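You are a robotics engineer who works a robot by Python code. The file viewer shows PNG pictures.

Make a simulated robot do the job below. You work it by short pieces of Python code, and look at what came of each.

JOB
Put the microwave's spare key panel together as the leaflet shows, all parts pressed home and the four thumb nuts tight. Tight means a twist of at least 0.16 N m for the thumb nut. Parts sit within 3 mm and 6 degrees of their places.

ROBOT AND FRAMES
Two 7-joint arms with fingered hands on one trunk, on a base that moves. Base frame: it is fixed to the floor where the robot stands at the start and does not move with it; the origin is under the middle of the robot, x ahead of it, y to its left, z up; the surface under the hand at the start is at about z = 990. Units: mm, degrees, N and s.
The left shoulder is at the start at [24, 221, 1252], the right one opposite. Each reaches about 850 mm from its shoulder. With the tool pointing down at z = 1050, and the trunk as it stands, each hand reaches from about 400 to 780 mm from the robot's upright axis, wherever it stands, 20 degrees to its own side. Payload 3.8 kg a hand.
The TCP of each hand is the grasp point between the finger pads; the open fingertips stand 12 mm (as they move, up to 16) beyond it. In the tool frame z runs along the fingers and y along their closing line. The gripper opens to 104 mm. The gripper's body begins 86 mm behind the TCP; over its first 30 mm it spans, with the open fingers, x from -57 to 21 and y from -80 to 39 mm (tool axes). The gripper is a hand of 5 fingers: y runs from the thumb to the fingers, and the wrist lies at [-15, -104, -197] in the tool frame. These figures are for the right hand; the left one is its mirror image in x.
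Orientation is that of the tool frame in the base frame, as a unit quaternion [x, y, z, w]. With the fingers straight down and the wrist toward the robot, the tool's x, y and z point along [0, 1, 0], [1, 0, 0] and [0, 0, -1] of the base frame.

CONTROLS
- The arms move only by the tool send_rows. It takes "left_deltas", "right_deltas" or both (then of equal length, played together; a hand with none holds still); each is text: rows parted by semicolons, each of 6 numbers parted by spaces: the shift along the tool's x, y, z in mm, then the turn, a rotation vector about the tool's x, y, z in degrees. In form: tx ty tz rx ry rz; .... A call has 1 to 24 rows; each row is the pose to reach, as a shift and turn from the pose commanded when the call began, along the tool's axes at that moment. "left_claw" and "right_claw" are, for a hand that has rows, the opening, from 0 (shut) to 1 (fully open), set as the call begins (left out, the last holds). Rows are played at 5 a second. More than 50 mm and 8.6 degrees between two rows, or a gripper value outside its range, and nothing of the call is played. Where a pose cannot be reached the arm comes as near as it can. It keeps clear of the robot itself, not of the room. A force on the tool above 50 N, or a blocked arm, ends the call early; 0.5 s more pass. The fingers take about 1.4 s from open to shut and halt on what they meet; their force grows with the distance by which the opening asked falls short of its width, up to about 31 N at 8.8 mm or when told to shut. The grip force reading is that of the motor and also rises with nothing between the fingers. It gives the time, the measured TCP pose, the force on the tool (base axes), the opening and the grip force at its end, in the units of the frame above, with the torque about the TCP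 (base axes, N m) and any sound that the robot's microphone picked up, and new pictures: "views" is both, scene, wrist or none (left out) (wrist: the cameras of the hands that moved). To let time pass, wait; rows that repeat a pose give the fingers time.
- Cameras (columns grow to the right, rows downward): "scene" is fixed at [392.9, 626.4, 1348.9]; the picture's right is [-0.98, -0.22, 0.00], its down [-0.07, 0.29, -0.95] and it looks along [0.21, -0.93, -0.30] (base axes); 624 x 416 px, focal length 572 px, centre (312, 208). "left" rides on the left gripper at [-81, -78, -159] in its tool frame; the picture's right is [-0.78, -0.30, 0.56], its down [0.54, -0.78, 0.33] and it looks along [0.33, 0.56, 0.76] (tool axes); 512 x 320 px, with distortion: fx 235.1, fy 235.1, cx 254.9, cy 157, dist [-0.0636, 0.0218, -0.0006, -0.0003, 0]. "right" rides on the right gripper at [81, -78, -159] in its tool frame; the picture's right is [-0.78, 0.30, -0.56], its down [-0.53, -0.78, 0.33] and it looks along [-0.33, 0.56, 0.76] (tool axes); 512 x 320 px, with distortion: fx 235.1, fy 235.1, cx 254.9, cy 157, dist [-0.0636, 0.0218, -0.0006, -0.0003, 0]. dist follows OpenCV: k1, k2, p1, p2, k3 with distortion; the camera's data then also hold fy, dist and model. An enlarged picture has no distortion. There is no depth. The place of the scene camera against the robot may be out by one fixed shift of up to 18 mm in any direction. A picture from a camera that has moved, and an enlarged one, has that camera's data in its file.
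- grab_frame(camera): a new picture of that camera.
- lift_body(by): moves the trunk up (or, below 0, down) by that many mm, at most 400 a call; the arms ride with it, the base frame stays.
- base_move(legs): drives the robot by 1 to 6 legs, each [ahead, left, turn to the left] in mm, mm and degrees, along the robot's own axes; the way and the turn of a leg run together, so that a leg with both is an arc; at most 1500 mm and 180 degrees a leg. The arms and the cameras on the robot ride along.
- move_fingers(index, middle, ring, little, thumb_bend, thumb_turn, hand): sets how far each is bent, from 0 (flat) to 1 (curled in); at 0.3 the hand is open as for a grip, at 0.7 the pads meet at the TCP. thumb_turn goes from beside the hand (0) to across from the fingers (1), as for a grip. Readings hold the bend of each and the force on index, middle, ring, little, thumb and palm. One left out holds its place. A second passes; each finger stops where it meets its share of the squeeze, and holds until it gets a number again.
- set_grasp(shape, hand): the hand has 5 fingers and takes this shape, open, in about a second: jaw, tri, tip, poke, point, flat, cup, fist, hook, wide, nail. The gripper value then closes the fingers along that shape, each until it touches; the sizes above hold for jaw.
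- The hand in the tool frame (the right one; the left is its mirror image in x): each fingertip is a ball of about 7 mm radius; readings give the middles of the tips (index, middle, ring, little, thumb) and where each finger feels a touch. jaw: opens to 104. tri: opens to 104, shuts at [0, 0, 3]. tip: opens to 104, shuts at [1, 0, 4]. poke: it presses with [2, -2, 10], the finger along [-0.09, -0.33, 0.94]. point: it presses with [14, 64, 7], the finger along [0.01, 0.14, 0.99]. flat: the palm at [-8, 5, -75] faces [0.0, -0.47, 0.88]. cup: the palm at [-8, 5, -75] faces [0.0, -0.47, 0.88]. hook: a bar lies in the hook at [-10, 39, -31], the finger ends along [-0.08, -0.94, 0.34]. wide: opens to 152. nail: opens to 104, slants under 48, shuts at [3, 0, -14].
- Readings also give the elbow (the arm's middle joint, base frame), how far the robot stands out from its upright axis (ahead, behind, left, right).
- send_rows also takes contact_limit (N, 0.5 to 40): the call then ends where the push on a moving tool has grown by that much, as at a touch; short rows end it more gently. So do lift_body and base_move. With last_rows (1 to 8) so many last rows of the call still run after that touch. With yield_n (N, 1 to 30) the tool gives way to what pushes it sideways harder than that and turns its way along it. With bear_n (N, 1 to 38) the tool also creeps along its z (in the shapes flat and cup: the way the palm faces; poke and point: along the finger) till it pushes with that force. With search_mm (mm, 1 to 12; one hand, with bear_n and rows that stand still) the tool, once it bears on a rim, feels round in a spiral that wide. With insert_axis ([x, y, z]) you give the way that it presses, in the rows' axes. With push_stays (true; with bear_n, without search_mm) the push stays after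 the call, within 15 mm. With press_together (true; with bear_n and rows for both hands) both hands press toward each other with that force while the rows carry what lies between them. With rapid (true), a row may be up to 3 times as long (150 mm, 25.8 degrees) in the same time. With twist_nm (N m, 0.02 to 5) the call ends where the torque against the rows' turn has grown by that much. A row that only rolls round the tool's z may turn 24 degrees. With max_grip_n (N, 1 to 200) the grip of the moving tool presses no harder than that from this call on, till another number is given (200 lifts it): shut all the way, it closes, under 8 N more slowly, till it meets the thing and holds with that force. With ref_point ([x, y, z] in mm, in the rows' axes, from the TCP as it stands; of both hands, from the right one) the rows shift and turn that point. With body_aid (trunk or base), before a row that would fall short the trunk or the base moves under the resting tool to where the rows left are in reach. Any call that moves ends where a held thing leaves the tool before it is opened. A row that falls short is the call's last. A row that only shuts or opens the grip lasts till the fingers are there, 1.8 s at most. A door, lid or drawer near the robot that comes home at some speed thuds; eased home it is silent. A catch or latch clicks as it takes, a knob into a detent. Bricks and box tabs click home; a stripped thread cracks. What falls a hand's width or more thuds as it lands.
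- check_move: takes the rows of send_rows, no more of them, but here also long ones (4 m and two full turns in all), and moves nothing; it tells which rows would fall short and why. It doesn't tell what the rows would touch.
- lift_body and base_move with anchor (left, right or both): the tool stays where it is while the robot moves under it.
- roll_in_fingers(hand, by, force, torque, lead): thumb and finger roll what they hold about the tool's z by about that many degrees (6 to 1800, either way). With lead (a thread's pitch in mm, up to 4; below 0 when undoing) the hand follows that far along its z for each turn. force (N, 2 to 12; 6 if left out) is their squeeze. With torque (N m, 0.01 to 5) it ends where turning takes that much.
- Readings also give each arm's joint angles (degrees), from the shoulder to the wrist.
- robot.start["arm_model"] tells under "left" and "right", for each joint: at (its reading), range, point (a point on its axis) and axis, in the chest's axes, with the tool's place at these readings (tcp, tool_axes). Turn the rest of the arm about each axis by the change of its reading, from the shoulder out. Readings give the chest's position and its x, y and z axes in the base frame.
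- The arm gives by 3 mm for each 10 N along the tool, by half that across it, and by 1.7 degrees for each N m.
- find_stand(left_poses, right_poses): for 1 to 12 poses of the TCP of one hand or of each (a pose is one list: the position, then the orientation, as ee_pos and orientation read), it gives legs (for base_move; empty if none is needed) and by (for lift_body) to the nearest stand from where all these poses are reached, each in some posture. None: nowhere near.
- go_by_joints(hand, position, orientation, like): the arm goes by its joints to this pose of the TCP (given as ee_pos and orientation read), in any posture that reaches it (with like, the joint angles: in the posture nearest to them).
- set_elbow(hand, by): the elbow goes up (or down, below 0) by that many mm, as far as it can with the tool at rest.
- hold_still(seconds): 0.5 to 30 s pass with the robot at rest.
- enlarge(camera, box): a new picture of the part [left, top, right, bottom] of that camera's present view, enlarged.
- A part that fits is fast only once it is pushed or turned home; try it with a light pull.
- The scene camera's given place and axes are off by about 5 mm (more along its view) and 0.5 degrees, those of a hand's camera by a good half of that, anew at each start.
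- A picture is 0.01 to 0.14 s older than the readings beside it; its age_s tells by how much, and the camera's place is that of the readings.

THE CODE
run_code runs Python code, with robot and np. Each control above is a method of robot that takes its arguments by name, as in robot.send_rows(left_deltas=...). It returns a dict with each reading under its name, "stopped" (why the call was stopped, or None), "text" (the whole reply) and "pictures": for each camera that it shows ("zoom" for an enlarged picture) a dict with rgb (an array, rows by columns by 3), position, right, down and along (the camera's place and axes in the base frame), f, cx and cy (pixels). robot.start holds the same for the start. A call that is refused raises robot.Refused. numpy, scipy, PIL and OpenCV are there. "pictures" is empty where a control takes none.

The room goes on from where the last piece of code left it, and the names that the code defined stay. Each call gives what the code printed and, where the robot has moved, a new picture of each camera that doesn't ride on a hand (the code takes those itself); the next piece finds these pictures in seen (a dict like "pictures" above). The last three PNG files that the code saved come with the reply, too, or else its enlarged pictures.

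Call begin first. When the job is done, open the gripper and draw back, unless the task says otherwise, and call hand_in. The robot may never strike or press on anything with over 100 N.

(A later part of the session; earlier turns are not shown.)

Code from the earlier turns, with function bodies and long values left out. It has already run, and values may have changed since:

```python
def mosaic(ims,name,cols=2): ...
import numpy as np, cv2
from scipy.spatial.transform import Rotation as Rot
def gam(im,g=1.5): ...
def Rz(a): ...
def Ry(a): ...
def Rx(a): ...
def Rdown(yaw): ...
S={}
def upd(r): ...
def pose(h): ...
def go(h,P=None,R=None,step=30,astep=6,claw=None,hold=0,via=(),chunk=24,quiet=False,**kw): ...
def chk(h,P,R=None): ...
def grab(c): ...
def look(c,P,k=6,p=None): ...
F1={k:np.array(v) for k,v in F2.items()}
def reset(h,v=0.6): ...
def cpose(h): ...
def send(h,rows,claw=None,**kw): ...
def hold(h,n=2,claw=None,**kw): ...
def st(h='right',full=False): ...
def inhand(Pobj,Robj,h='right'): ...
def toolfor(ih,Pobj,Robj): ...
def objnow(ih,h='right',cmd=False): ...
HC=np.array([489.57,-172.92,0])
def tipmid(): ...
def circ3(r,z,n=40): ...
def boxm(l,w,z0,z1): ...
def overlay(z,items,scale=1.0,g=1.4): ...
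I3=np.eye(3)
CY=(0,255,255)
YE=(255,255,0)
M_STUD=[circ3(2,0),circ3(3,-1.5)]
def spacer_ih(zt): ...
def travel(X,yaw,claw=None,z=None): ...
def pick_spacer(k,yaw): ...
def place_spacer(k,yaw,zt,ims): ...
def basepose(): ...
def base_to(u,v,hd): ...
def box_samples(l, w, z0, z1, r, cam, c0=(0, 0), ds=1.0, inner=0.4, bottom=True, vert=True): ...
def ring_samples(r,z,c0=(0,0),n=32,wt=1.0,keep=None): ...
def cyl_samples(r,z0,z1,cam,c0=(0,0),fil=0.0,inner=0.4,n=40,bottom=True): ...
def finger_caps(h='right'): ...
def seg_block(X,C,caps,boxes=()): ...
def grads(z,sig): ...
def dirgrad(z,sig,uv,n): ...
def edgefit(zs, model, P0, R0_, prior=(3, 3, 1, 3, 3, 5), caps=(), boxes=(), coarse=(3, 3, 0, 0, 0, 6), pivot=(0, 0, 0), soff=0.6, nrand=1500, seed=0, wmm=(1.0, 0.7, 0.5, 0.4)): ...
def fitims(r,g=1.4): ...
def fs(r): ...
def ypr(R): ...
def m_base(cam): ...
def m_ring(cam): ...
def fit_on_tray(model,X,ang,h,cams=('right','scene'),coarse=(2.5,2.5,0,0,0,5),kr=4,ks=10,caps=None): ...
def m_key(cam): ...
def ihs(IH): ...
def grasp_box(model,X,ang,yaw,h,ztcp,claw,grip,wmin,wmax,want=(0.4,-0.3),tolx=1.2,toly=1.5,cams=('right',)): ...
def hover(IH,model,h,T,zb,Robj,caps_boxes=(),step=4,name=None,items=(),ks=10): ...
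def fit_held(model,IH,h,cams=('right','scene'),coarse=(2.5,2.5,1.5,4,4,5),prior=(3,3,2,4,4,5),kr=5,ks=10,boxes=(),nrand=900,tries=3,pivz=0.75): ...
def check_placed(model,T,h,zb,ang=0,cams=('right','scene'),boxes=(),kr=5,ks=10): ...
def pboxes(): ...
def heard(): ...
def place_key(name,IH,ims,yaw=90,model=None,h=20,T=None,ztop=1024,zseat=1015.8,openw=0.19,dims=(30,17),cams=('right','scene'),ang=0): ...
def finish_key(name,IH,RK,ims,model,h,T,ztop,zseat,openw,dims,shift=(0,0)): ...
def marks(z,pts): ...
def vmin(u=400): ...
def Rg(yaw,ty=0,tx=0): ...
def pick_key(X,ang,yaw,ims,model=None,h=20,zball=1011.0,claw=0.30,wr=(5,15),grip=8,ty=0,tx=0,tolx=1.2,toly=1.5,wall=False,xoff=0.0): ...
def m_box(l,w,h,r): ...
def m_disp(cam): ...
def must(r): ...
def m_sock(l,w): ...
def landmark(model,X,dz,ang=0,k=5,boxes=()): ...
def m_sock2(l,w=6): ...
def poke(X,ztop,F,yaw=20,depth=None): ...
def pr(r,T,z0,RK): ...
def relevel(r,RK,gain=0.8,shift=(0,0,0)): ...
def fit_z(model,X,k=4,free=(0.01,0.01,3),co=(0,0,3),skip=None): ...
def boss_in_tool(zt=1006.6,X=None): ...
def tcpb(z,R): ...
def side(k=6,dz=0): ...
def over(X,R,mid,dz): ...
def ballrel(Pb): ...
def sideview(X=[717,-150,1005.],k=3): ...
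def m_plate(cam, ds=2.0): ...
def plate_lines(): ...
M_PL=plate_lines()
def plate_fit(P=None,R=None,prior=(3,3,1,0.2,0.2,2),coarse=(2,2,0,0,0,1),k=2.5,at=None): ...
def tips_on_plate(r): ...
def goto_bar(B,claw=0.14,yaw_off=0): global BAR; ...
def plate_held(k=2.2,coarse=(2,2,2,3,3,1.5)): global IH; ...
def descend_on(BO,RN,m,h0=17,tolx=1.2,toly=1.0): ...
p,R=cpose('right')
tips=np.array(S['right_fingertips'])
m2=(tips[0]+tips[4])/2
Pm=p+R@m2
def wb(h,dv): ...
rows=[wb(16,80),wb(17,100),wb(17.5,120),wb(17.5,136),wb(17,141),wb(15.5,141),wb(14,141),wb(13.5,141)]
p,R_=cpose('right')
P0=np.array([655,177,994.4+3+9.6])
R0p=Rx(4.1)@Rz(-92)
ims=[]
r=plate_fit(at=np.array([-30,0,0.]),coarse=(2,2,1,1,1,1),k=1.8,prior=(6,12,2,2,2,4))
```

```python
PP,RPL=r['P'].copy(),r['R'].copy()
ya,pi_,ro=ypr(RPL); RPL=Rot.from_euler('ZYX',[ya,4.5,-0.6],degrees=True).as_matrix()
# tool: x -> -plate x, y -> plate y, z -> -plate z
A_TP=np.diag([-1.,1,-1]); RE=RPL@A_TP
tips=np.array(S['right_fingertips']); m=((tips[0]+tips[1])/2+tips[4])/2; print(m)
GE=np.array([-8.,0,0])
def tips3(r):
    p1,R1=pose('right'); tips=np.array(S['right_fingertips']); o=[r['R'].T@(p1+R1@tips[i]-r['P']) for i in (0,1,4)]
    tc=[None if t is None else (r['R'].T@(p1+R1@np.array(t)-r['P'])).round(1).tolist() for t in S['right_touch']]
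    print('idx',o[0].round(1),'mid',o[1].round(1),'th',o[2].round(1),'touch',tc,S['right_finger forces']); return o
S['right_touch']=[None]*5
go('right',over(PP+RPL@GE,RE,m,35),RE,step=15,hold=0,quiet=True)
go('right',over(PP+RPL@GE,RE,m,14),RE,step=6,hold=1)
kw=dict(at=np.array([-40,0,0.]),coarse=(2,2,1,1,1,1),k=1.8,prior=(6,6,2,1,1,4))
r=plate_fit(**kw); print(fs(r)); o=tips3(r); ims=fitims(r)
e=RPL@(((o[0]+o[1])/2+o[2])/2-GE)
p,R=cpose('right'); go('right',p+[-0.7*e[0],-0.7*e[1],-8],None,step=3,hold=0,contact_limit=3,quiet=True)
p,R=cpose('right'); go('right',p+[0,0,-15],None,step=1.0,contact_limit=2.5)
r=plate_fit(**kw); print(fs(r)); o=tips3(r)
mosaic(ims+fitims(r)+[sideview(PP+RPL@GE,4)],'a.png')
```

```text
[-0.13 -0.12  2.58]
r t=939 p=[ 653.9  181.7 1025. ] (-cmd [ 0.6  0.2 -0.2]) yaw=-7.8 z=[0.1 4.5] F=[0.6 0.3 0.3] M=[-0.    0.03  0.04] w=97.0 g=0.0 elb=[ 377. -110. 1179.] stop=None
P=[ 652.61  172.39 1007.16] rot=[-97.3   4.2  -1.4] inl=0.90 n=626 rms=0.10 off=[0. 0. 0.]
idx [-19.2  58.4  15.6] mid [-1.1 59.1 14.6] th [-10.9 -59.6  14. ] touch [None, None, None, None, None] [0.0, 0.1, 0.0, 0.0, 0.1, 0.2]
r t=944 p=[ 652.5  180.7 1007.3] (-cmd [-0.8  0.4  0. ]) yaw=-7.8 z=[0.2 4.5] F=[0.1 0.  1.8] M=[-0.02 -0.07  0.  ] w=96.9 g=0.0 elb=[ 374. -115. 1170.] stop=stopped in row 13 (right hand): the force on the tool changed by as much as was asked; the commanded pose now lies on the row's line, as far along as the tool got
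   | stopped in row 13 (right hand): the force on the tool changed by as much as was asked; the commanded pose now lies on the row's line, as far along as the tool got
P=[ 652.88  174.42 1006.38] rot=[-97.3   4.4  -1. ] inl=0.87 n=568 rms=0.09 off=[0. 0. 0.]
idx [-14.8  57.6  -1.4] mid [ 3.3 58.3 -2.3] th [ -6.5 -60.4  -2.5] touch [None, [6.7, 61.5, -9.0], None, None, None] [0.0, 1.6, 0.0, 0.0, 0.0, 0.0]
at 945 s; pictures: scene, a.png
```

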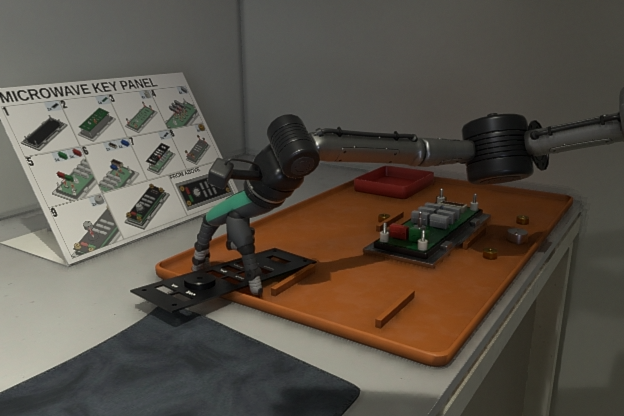

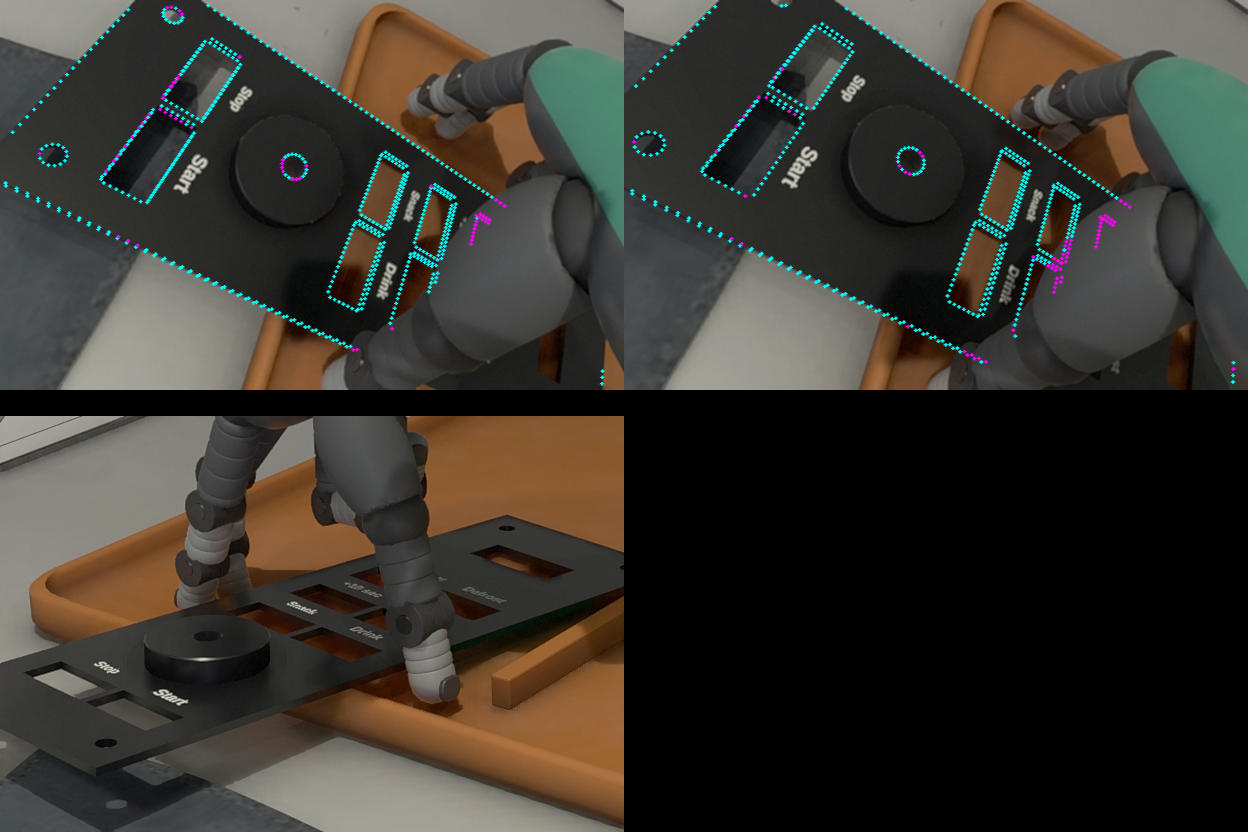

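```python
p,R=cpose('right'); tips=np.array(S['right_fingertips']); piv=p+R@tips[1]
Q=Rx(-3.0)@Ry(-1.3); R2_=Q@R; p2_=piv+Q@(p-piv)+[1.0,1.5,0]
go('right',p2_+[0,0,2],R2_,step=1.5,astep=1.5,hold=1,contact_limit=4)
S['right_touch']=[None]*5
go('right',p2_+[0,0,-4],R2_,step=0.7,contact_limit=3)
r=plate_fit(**kw); print(fs(r)); o=tips3(r); ims=fitims(r)
S['right_touch']=[None]*5
hold('right',7,claw=0.0,max_grip_n=6); st('right',True)
r=plate_fit(r['P'],r['R'],at=np.array([-40,0,0.]),coarse=(3,3,3,4,4,2),k=1.8,prior=(6,6,4,5,5,4)); print(fs(r)); o=tips3(r)
IH=inhand(r['P'],r['R']); print(ihs(IH))
mosaic(ims+fitims(r)+[sideview(PP+RPL@GE,4)],'a.png')
```

```text
r t=948 p=[ 653.9  181.6 1005.3] (-cmd [-0.3 -0.3 -0.8]) yaw=-7.8 z=[1.4 1.5] F=[ 0.8  0.2 -0.5] M=[-0.03  0.03 -0.01] w=96.9 g=0.0 elb=[ 375. -105. 1172.] stop=None
r t=950 p=[ 655.5  181.9 1005.9] (-cmd [ 1.3 -0.1  1.7]) yaw=-7.8 z=[1.5 1.6] F=[-0.  -0.2  1.5] M=[-0.05 -0.09 -0.09] w=97.0 g=0.0 elb=[ 376. -106. 1172.] stop=stopped in row 8 (right hand): the force on the tool changed by as much as was asked; the commanded pose now lies on the row's line, as far along as the tool got
   | stopped in row 8 (right hand): the force on the tool changed by as much as was asked; the commanded pose now lies on the row's line, as far along as the tool got
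P=[ 653.27  173.39 1006.86] rot=[-97.4   4.5  -0.7] inl=0.86 n=568 rms=0.10 off=[0. 0. 0.]
idx [-17.2  59.9  -2.5] mid [ 0.9 60.7 -2.5] th [ -8.5 -58.   -5.9] touch [None, [5.4, 62.9, -10.5], None, None, None] [0.1, 1.8, 0.0, 0.0, 0.1, 0.0]
r t=953 p=[ 655.6  181.8 1006.2] (-cmd [ 1.1 -0.2  0.8]) yaw=-7.7 z=[1.4 1.6] F=[ 0.6 -0.3  2.4] M=[0.03 0.04 0.  ] w=88.7 g=5.9 elb=[ 376. -106. 1172.] stop=None
   q=[72.4, 20.7, -67.3, 69.8, 31.4, -83.0, 71.8] ff=[3.1, 3.4, 0.0, 0.0, 6.4, 0.0] tips=[[7.9, 51.9, 4.1], [-9.5, 51.5, 3.4], [-24.1, -7.1, -63.1], [-36.1, -8.4, -67.8], [-0.1, -53.0, 3.1]]
P=[ 654.23  171.88 1005.65] rot=[-97.1   4.3  -0.6] inl=0.89 n=538 rms=0.09 off=[0. 0. 0.]
idx [-17.2  52.2  -3. ] mid [ 0.1 51.6 -1.6] th [-10.2 -52.8  -5. ] touch [[-18.2, 47.2, 1.6], [1.4, 50.5, -5.2], None, None, [-9.8, -48.7, -2.0]] [3.1, 3.4, 0.0, 0.0, 6.4, 0.0]
t=[-10.   -0.    0.2] up=[-2.5  1.8] turn=179.5
at 953 s; pictures: scene, a.png
```

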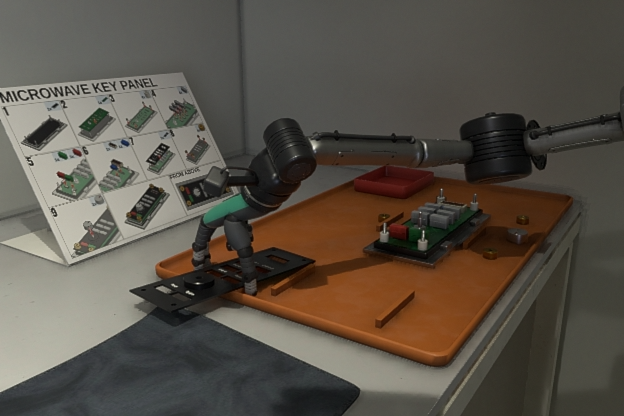

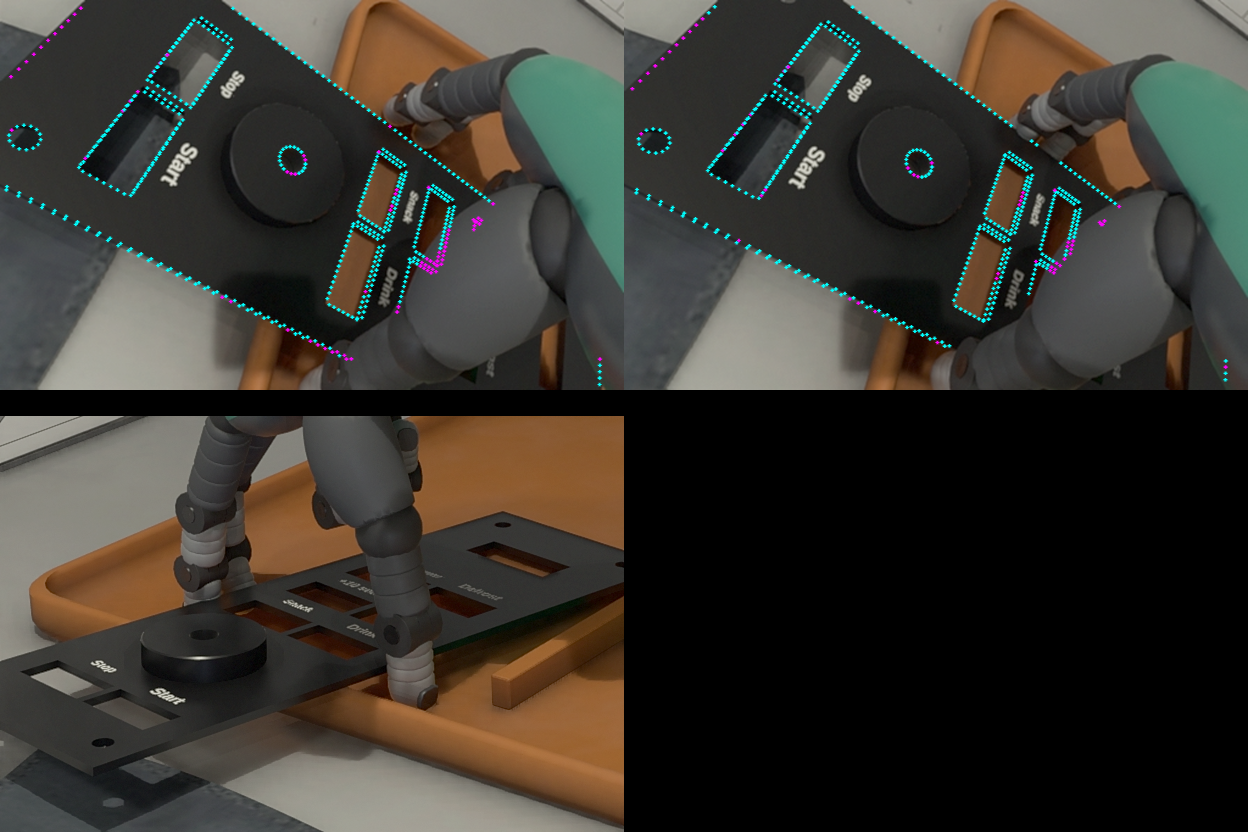

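```python
def plate_held(k=1.8,coarse=(2,2,2,3,3,1.5),at=(-40,0,0)):
    global IH
    P,R=objnow(IH); r=plate_fit(P,R,prior=(3,3,3,4,4,3),coarse=coarse,k=k,at=np.array(at,float)); IH=inhand(r['P'],r['R'])
    print(fs(r),ihs(IH),'w',S['right_gripper_width'],S['right_finger forces']); return r
reset('right'); p,R=cpose('right')
must(go('right',p+[0,0,10],None,step=2.5,hold=1)); r=plate_held(coarse=(2,2,3,6,6,2)); tips3(r)
for i in range(3):
    upd(robot.hold_still(seconds=3)); print(S['stopped'],S['right_mean force']); r=plate_held()
    if S['stopped']: break
tips3(r)
mosaic(fitims(r)+[sideview(PP+RPL@GE,3)],'a.png')
```

```text
r t=954 p=[ 653.8  182.2 1014. ] (-cmd [-0.9  0.2 -1.1]) yaw=-7.7 z=[1.4 1.6] F=[ 0.   0.  -0.5] M=[-0.03 -0.02  0.  ] w=87.5 g=6.0 elb=[ 375. -104. 1174.] stop=None
P=[ 653.13  173.43 1015.62] rot=[-97.    1.2  -0.6] inl=0.90 n=509 rms=0.08 off=[0. 0. 0.] t=[-8.7  0.5 -1.9] up=[0.6 1.8] turn=179.3 w 87.5 [4.0, 2.0, 0.0, 0.0, 6.2, 0.1]
idx [-17.3  50.7  -4.5] mid [ 0.5 50.6 -4.6] th [ -9.1 -51.1  -6.7] touch [[-17.4, 45.3, 0.9], [0.4, 46.1, -1.1], None, None, [-9.2, -45.4, 0.2]] [4.0, 2.0, 0.0, 0.0, 6.2, 0.1]
None [0.14, -0.16, -0.7]
P=[ 653.12  173.44 1015.81] rot=[-97.5   0.9  -0.5] inl=0.90 n=517 rms=0.09 off=[0. 0. 0.] t=[-8.7  0.5 -2.1] up=[0.9 1.8] turn=179.8 w 88.4 [3.6, 2.2, 0.1, 0.1, 5.9, 0.1]
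None [0.1, 0.03, -0.93]
P=[ 652.82  173.36 1015.63] rot=[-96.9   0.6  -0.4] inl=0.89 n=517 rms=0.09 off=[0. 0. 0.] t=[-8.8  0.2 -1.9] up=[1.3 1.6] turn=179.2 w 89.4 [3.8, 2.0, 0.0, 0.0, 6.0, 0.1]
None [-0.16, -0.02, -0.92]
P=[ 652.78  173.43 1015.96] rot=[-97.5   0.7  -0.6] inl=0.91 n=506 rms=0.09 off=[0. 0. 0.] t=[-8.7  0.2 -2.2] up=[1.1 1.9] turn=179.7 w 87.5 [3.4, 2.0, 0.1, 0.0, 5.4, 0.1]
idx [-16.6  51.8  -4.4] mid [ 0.1 51.  -4.9] th [ -9.5 -51.9  -6.4] touch [[-16.5, 45.4, 0.7], [0.1, 45.9, -1.7], None, None, [-9.3, -46.8, -0.6]] [3.4, 2.0, 0.1, 0.0, 5.4, 0.1]
at 963 s; pictures: scene, a.png
```

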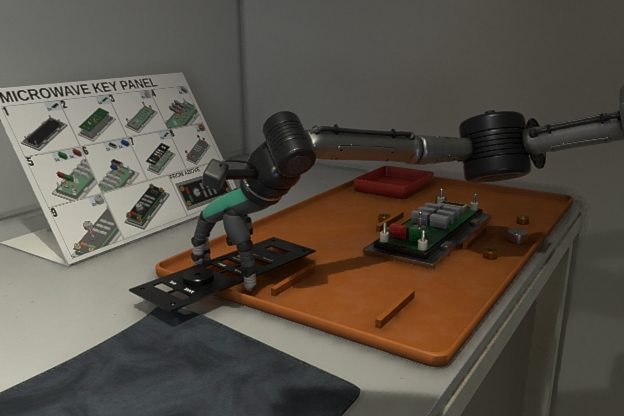

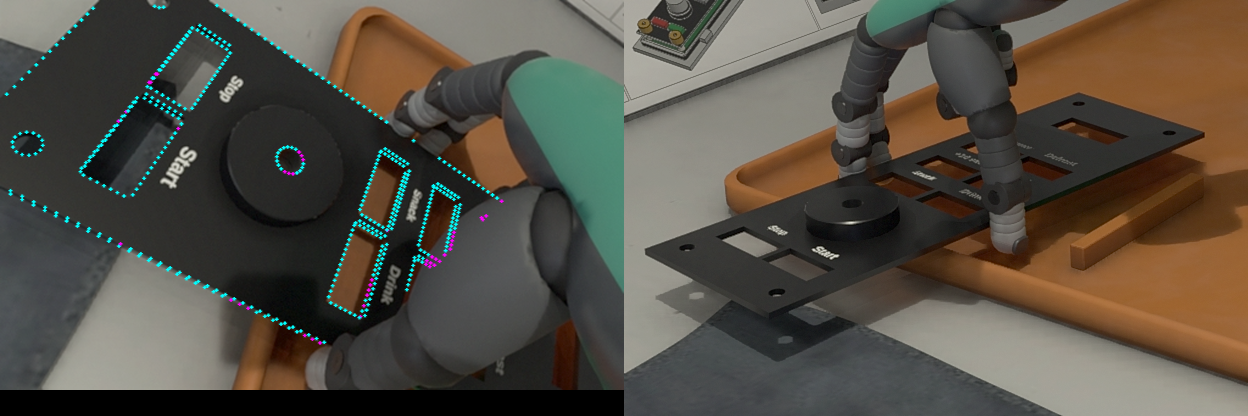

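```python
RT=Rz(-90)
p,R=cpose('right'); must(go('right',[p[0],p[1],1080],None,step=10,quiet=True))
P,R=toolfor(IH,[HC[0],HC[1],1080],RT); print(chk('right',P,R)[:50]); print(chk('right',P-[0,0,50],R)[:50])
must(go('right',P,R,step=18,astep=3,hold=1)); r=plate_held()
P,R=toolfor(IH,[HC[0],HC[1],1062],RT); must(go('right',P,R,step=5,hold=2,contact_limit=4)); r=plate_held()
STUDS=[F1[k] for k in ('st1','st2','st3','st4')]
items=[(M_PL,r['P'],r['R'],CY)]+[(M_STUD,T,I3,YE) for T in STUDS]
zr=grab('right'); grab('scene'); zs=look('scene',[HC[0],HC[1]+20,1045],4.5)
mosaic(fitims(r)+[overlay(zr,items,624/512),overlay(zs,items)],'a.png')
```

```text
every row is in reach
right fingertips at the last
every row is in reach
right fingertips at the last
r t=970 p=[ 491.4 -166.1 1076.6] (-cmd [ 0.8 -0.8 -0.6]) yaw=-0.1 z=[1.5 1.2] F=[ 0.  -0.3 -1.2] M=[ 0.   -0.03  0.01] w=89.5 g=5.9 elb=[ 139. -405. 1317.] stop=None
P=[ 493.28 -175.14 1078.93] rot=[-89.4  -3.3   0.7] inl=0.84 n=522 rms=0.09 off=[0. 0. 0.] t=[-9.   1.9 -2.5] up=[4.4 0.8] turn=179.2 w 89.5 [3.5, 1.8, 0.0, 0.1, 5.4, 0.1]
r t=971 p=[ 488.2 -164.1 1061.4] (-cmd [ 0.3 -0.2  0.7]) yaw=-0.4 z=[0.8 4.3] F=[ 0.  -0.1 -1.4] M=[ 0.03  0.   -0.02] w=89.4 g=5.2 elb=[ 140. -405. 1318.] stop=None
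P=[ 488.95 -172.9  1062.44] rot=[-89.7  -0.5  -0.1] inl=0.85 n=526 rms=0.09 off=[0. 0. 0.] t=[-8.7  0.8 -1.7] up=[4.9 0.9] turn=179.3 w 89.4 [3.6, 1.8, 0.0, 0.0, 5.5, 0.0]
at 971 s; pictures: scene, a.png
```

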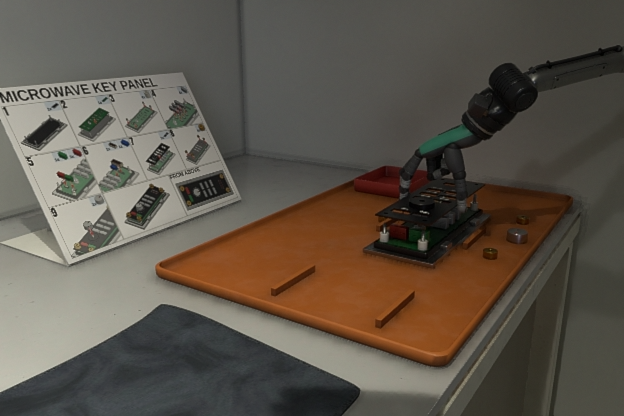

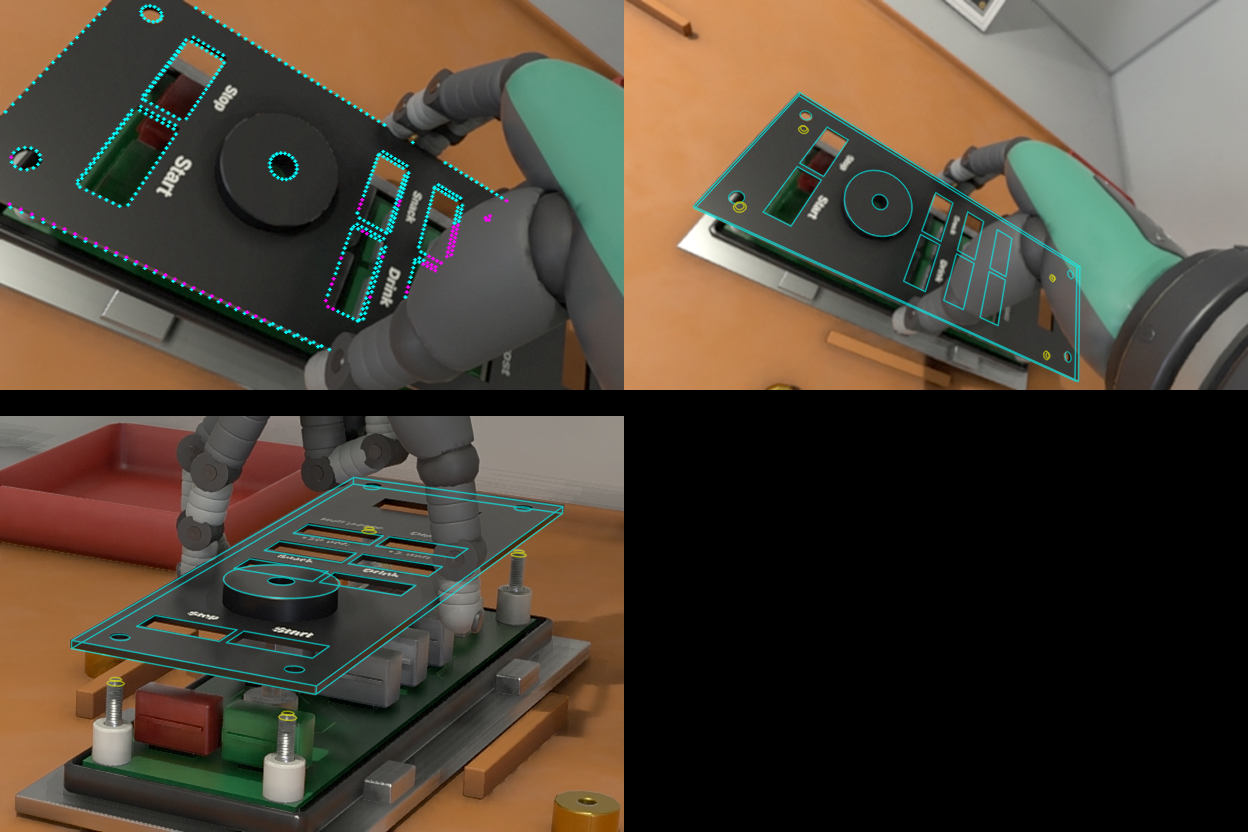

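```python
def plate_joint():
    global IH
    P,R=objnow(IH); grab('right'); grab('scene')
    z1=look('right',P+R@[-70,0,0],1.8); z2=look('right',P+R@[110,-25,0],4); z3=look('scene',P,4.5)
    caps=finger_caps()
    r0=edgefit([z1],m_plate,P,R,prior=(3,3,3,4,4,3),coarse=(2,2,2,3,3,1.5),caps=caps,nrand=300)
    r=edgefit([z1,z2],m_plate,r0['P'],r0['R'],prior=(3,3,3,4,4,3),coarse=None,caps=caps,wmm=(1.5,1.0,0.7,0.5,0.4))
    rs=edgefit([z3],m_plate,r['P'],r['R'],prior=(2,0.7,2,1,1,1),coarse=(2,1,2,0.7,0.7,0.7),caps=caps,nrand=300)
    IH=inhand(r['P'],r['R']); print('wrist',fs(r),ihs(IH)); print('scene',fs(rs))
    for nm,rr in (('w',r),('s',rs)):
        print('   ',nm,[ (rr['P']+rr['R']@[x,y,-3]-T).round(1).tolist() for (x,y),T in zip([(-120.85,-33),(-120.85,33),(120.85,-33),(120.85,33)],STUDS)])
    return r,rs
r,rs=plate_joint()
P,R=toolfor(IH,[HC[0],HC[1],1056.5],RT); must(go('right',P,R,step=2,hold=1,contact_limit=3)); r,rs=plate_joint()
mosaic(fitims(r)+fitims(rs),'a.png')
```

```text
wrist P=[ 488.85 -172.87 1062.72] rot=[-89.7  -0.6  -0.4] inl=0.84 n=633 rms=0.09 off=[0. 0. 0.] t=[-8.6  0.7 -2. ] up=[4.9 1.2] turn=179.3
scene P=[ 489.   -173.03 1063.01] rot=[-89.9  -0.8   0.2] inl=0.90 n=845 rms=0.08 off=[0. 0. 0.]
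    w [[-1.5, -0.1, 13.6], [-1.3, 0.3, 13.1], [-0.1, -0.2, 16.0], [-0.0, 0.1, 15.4]]
    s [[-0.8, -0.1, 13.1], [-0.6, -0.1, 13.3], [-0.5, -0.3, 16.4], [-0.4, -0.2, 16.5]]
r t=972 p=[ 490.  -164.6 1056. ] (-cmd [ 0.7 -0.3  0.5]) yaw=-0.5 z=[1.3 4.7] F=[ 1.   0.2 -1.1] M=[ 0.02 -0.02  0.03] w=89.4 g=6.0 elb=[ 140. -405. 1318.] stop=None
wrist P=[ 489.12 -172.1  1059.03] rot=[-89.7  -0.4   0.1] inl=0.84 n=638 rms=0.09 off=[0. 0. 0.] t=[-7.2 -0.8 -3.7] up=[5.1 1.2] turn=179.2
scene P=[ 489.5  -172.34 1058.36] rot=[-89.9  -0.7   0.6] inl=0.91 n=847 rms=0.09 off=[0. 0. 0.]
    w [[-1.1, 0.7, 10.0], [-0.9, 1.0, 10.1], [0.1, 0.6, 11.6], [0.2, 0.9, 11.7]]
    s [[-0.3, 0.6, 8.4], [-0.2, 0.7, 9.1], [0.1, 0.4, 11.2], [0.2, 0.6, 11.9]]
at 972 s; pictures: scene, a.png
```

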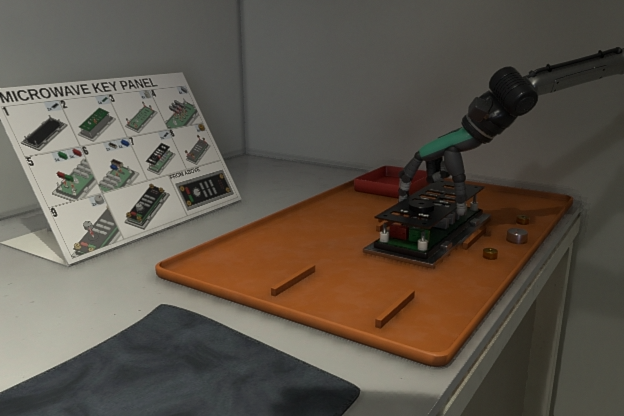

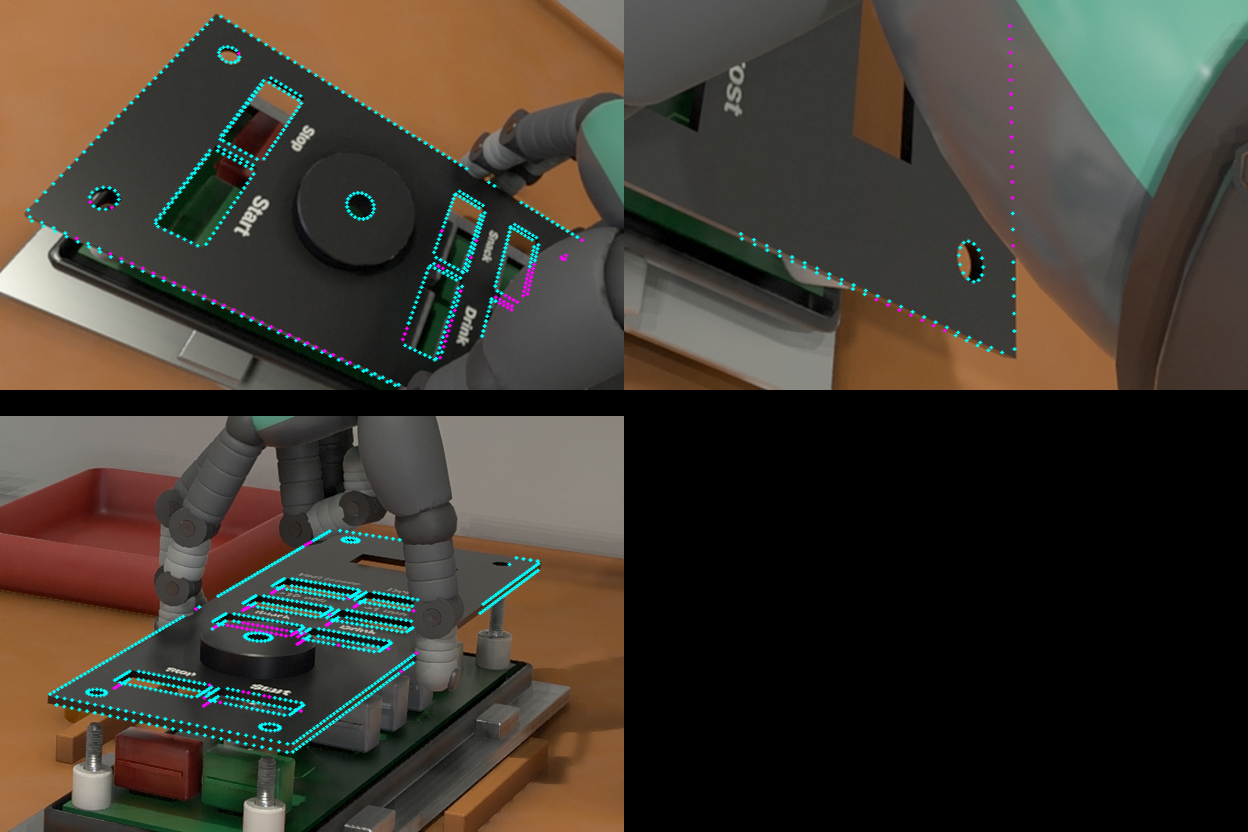

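```python
def plate_step(r,rs,z,step=1.0,gain=0.6):
    Pm=(r['P']+rs['P'])/2; e=np.array([HC[0],HC[1],0])-Pm; e[2]=0
    Rm=Rot.from_matrix([r['R'],rs['R']]).mean().as_matrix(); dr=Rot.from_matrix(RT@Rm.T).as_rotvec()*gain
    Q=Rot.from_rotvec(dr).as_matrix(); p,R=cpose('right')
    pn=Pm+Q@(p-Pm)+gain*e+[0,0,z-Pm[2]]
    return go('right',pn,Q@R,step=step,hold=1,contact_limit=3)
plate_step(r,rs,1050.5,step=1.5); r,rs=plate_joint()
mosaic(fitims(r)+fitims(rs),'a.png')
```

```text
r t=974 p=[ 490.9 -163.6 1047.4] (-cmd [1.1 0.8 0.1]) yaw=-0.9 z=[1. 5.] F=[-0.1  0.3 -0.8] M=[-0.    0.01 -0.03] w=89.4 g=6.3 elb=[ 142. -405. 1317.] stop=None
wrist P=[ 491.01 -172.27 1049.06] rot=[-90.2  -0.1   0.1] inl=0.84 n=632 rms=0.10 off=[0. 0. 0.] t=[-8.5  0.2 -2.4] up=[5.2 0.8] turn=179.4
scene P=[ 490.1  -172.61 1050.12] rot=[-90.4  -0.3   0.3] inl=0.90 n=848 rms=0.09 off=[0. 0. 0.]
    w [[2.0, 0.9, 0.5], [2.1, 0.5, 0.6], [0.8, 0.7, 1.1], [0.9, 0.4, 1.2]]
    s [[1.3, 0.6, 1.2], [1.5, 0.1, 1.5], [-0.4, 0.4, 2.3], [-0.3, -0.0, 2.6]]
at 974 s; pictures: scene, a.png
```

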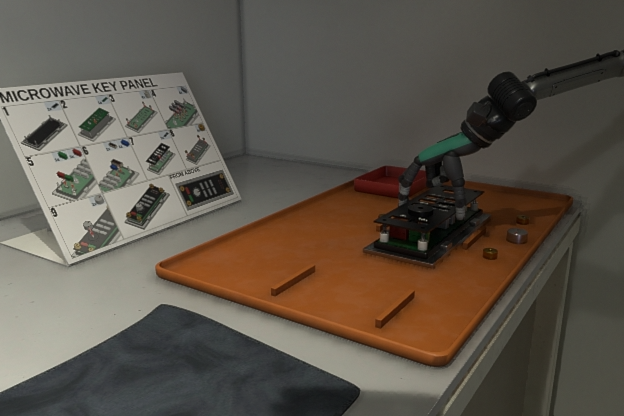

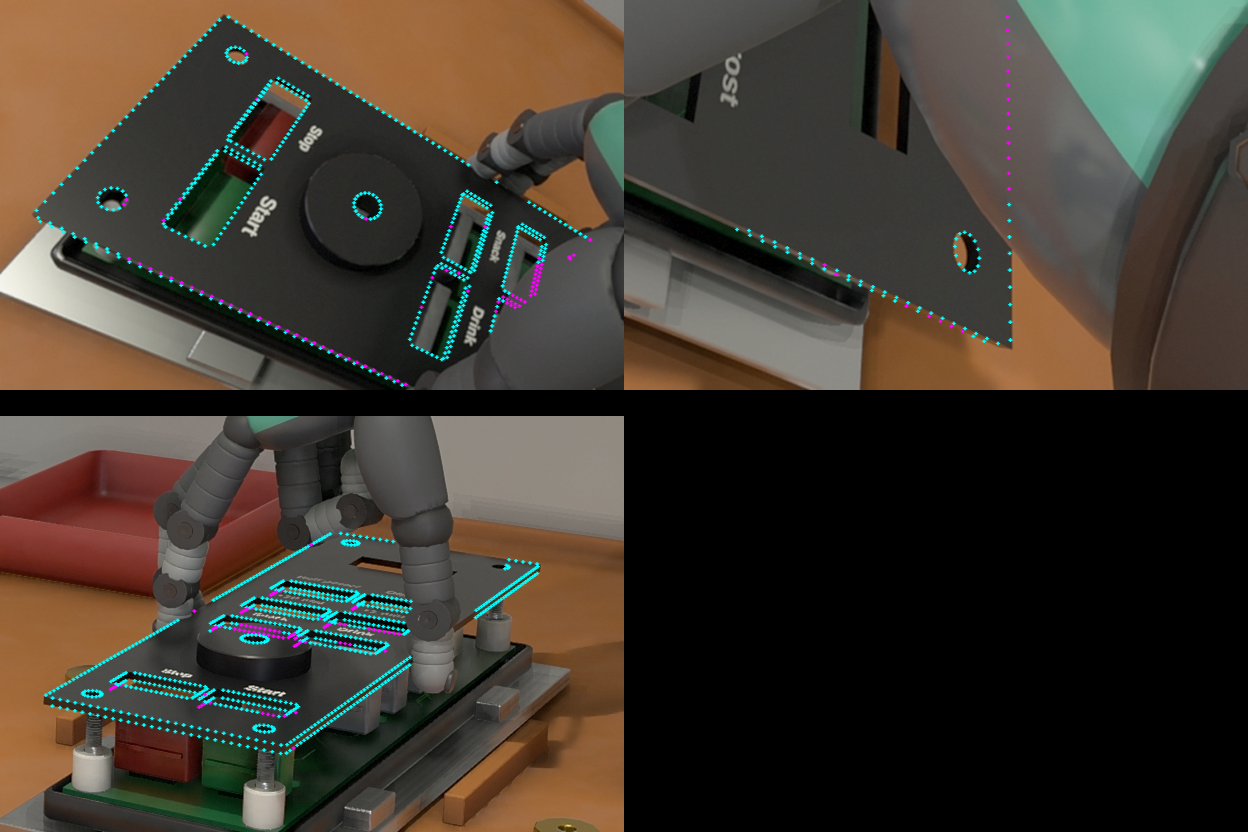

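```python
plate_step(r,rs,1042.5,step=0.8,gain=0.5); r,rs=plate_joint()
mosaic(fitims(r)+fitims(rs)+[sideview([HC[0],HC[1]+20,1040],4.5)],'a.png')
```

```text
r t=976 p=[ 488.  -164.6 1039.5] (-cmd [-1.   0.  -0.6]) yaw=-0.7 z=[1.1 5. ] F=[-0.2 -0.3 -0.3] M=[-0.02 -0.02  0.01] w=89.0 g=6.3 elb=[ 142. -405. 1317.] stop=None
wrist P=[ 489.5  -172.62 1043.05] rot=[-89.9   1.4   0.7] inl=0.78 n=640 rms=0.10 off=[0. 0. 0.] t=[-7.6  1.7 -4.2] up=[3.6 0.4] turn=179.2
scene P=[ 489.09 -172.78 1042.86] rot=[-90.1   1.    0.6] inl=0.88 n=845 rms=0.09 off=[0. 0. 0.]
    w [[-0.3, 0.4, -2.6], [-0.1, 0.4, -1.9], [0.1, 0.3, -8.4], [0.2, 0.4, -7.7]]
    s [[-0.1, 0.4, -3.6], [-0.0, 0.1, -2.8], [-0.8, 0.2, -7.8], [-0.8, 0.0, -7.1]]
at 976 s; pictures: scene, a.png
```

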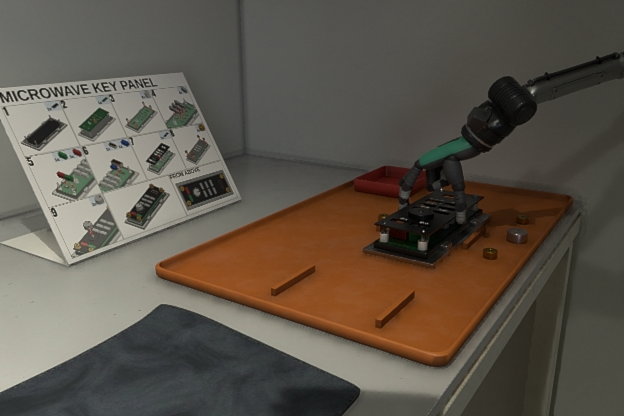

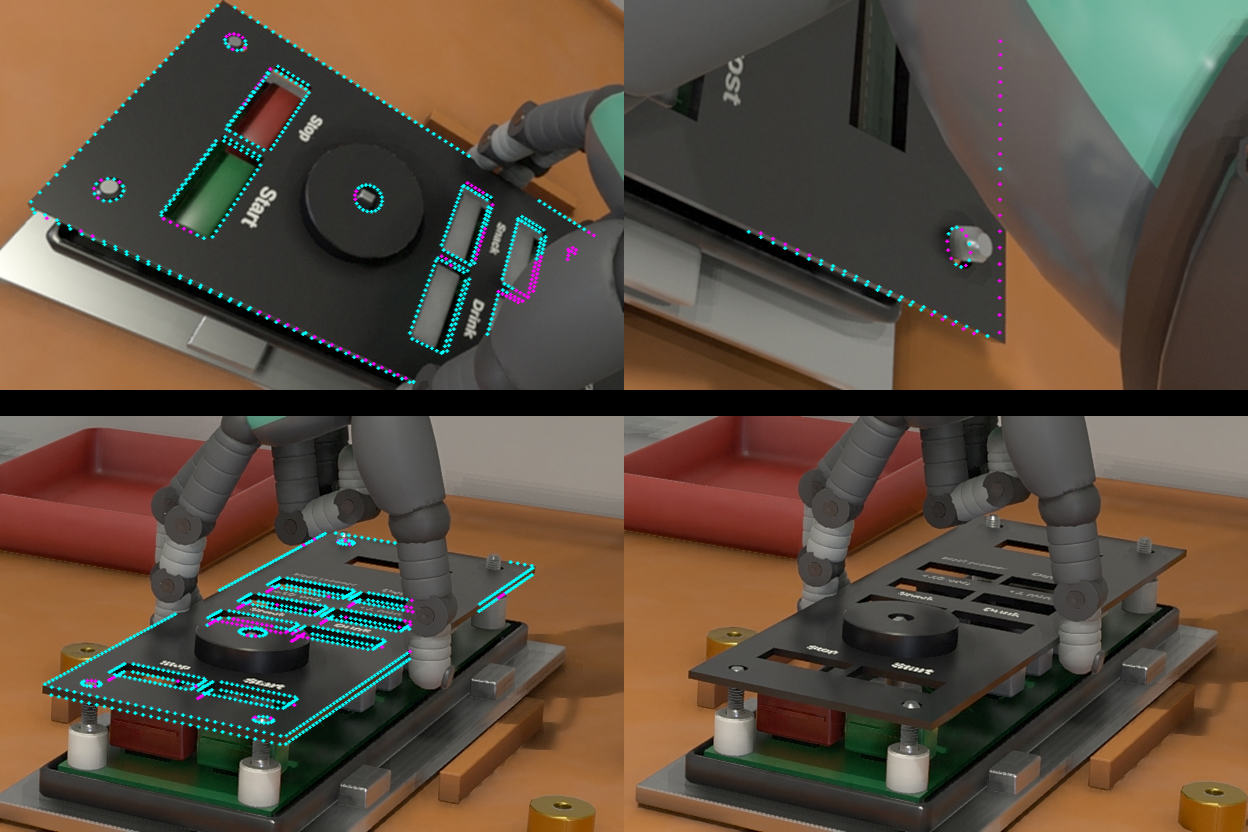

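```python
p,R=cpose('right'); go('right',p+[0.2,-0.2,-7.5],None,step=0.7,hold=1,contact_limit=3); r,rs=plate_joint(); print(S['right_finger forces'])
mosaic(fitims(r)+[sideview([HC[0],HC[1]+20,1040],4.5)],'a.png')
```

```text
r t=979 p=[ 490.4 -164.6 1033.7] (-cmd [1.  0.3 0.9]) yaw=-0.7 z=[0.7 5.4] F=[ 0.8  0.7 -0.5] M=[-0.   -0.02  0.03] w=89.0 g=6.1 elb=[ 142. -408. 1315.] stop=None
wrist P=[ 489.46 -173.03 1035.84] rot=[-90.    1.6  -0.2] inl=0.76 n=622 rms=0.10 off=[0. 0. 0.] t=[-8.2 -0.8 -2.9] up=[3.8 0.9] turn=179.3
scene P=[ 489.79 -173.08 1035.2 ] rot=[-90.2   1.3   0.4] inl=0.83 n=853 rms=0.09 off=[0. 0. 0.]
    w [[-0.2, 0.0, -8.9], [-0.1, 0.0, -9.1], [-0.1, -0.1, -15.6], [-0.0, -0.0, -15.9]]
    s [[0.7, 0.1, -10.5], [0.8, -0.2, -10.1], [-0.3, -0.0, -15.9], [-0.2, -0.3, -15.5]]
[3.6, 2.0, 0.0, 0.0, 5.4, 0.0]
at 979 s; pictures: scene, a.png
```

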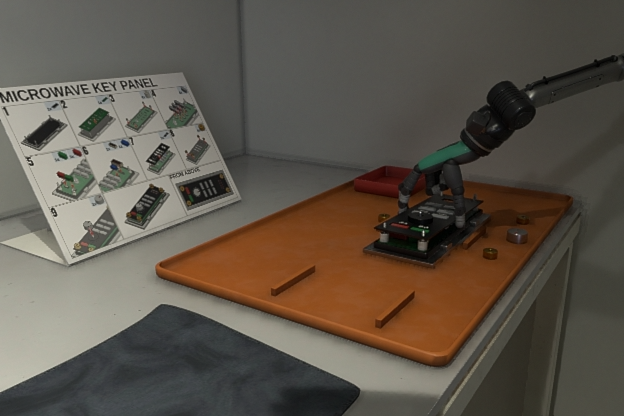

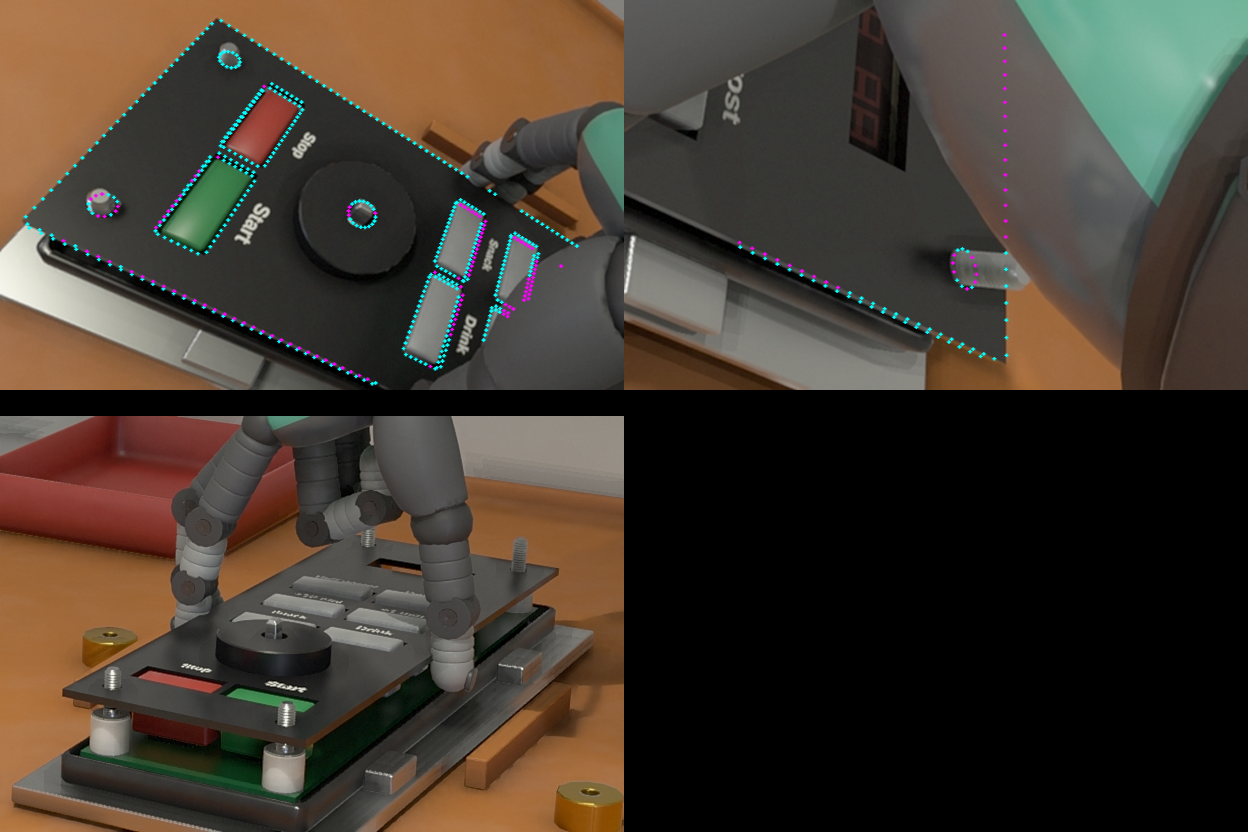

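```python
p,R=cpose('right'); go('right',p+[0,0,-5],None,step=0.7,hold=1,contact_limit=3); r,rs=plate_joint(); print(S['right_finger forces'])
hold('right',4,claw=1.0); st('right',True)
p,R=cpose('right'); go('right',[p[0],p[1],1085],None,step=8,hold=1,contact_limit=5)
PF=np.array([HC[0],HC[1],1031.3])
def plate_final():
    grab('scene'); z3=look('scene',PF,4.5)
    rs=edgefit([z3],m_plate,PF,RT,prior=(1,0.3,3,1,1,1),coarse=(1,0.3,3,1,1,0.3),caps=finger_caps(),nrand=400); print(fs(rs)); return rs
rs=plate_final()
grab('scene')
mosaic(fitims(rs)+[gam(look('scene',[490,-60,1030],10)['rgb'],1.4),gam(look('scene',[480,-280,1030],10)['rgb'],1.4),cv2.resize(gam(grab('right')['rgb'],1.3),(624,390))],'a.png')
```

```text
r t=981 p=[ 489.9 -164.1 1027.7] (-cmd [ 0.4  0.6 -0.1]) yaw=-0.9 z=[0.9 5.4] F=[0.3 0.2 0.5] M=[ 0.02  0.02 -0.03] w=87.9 g=5.8 elb=[ 147. -407. 1314.] stop=None
wrist P=[ 488.56 -172.59 1032.47] rot=[-89.9   0.2  -0.7] inl=0.70 n=623 rms=0.10 off=[0. 0. 0.] t=[-8.  -1.2 -5.6] up=[5.2 1.4] turn=179.0
scene P=[ 489.57 -172.51 1031.55] rot=[-90.1  -0.   -0.1] inl=0.84 n=842 rms=0.09 off=[0. 0. 0.]
    w [[-1.2, 0.4, -14.8], [-1.1, 0.4, -15.6], [-1.0, 0.2, -15.8], [-0.9, 0.3, -16.6]]
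    s [[0.2, 0.6, -16.7], [0.3, 0.4, -16.8], [-0.3, 0.4, -16.5], [-0.2, 0.3, -16.6]]
[3.9, 1.3, 0.1, 0.1, 5.3, 0.1]
r t=983 p=[ 489.8 -164.1 1027.3] (-cmd [ 0.3  0.5 -0.4]) yaw=-0.9 z=[0.8 5.3] F=[0.7 0.8 0.2] M=[ 0.04  0.   -0.01] w=103.4 g=0.1 elb=[ 147. -407. 1314.] stop=None
   q=[52.7, 109.7, -62.9, 133.9, 58.6, -47.7, 66.3] ff=[0.0, 0.0, 0.1, 0.0, 0.1, 0.1] tips=[[8.9, 57.6, 2.1], [-9.4, 58.0, 4.3], [-25.6, -6.9, -54.5], [-37.0, -8.1, -61.4], [1.0, -58.6, 1.8]]
r t=985 p=[ 489.7 -166.  1085. ] (-cmd [ 0.1 -1.2  0. ]) yaw=-0.9 z=[0.9 5.4] F=[-0.1  0.1  1. ] M=[-0.01 -0.03  0.01] w=103.4 g=0.1 elb=[ 133. -405. 1317.] stop=None
P=[ 489.57 -172.91 1031.51] rot=[-90.1  -0.1  -0.1] inl=0.86 n=957 rms=0.09 off=[0. 0. 0.]
at 985 s; pictures: scene, a.png
```

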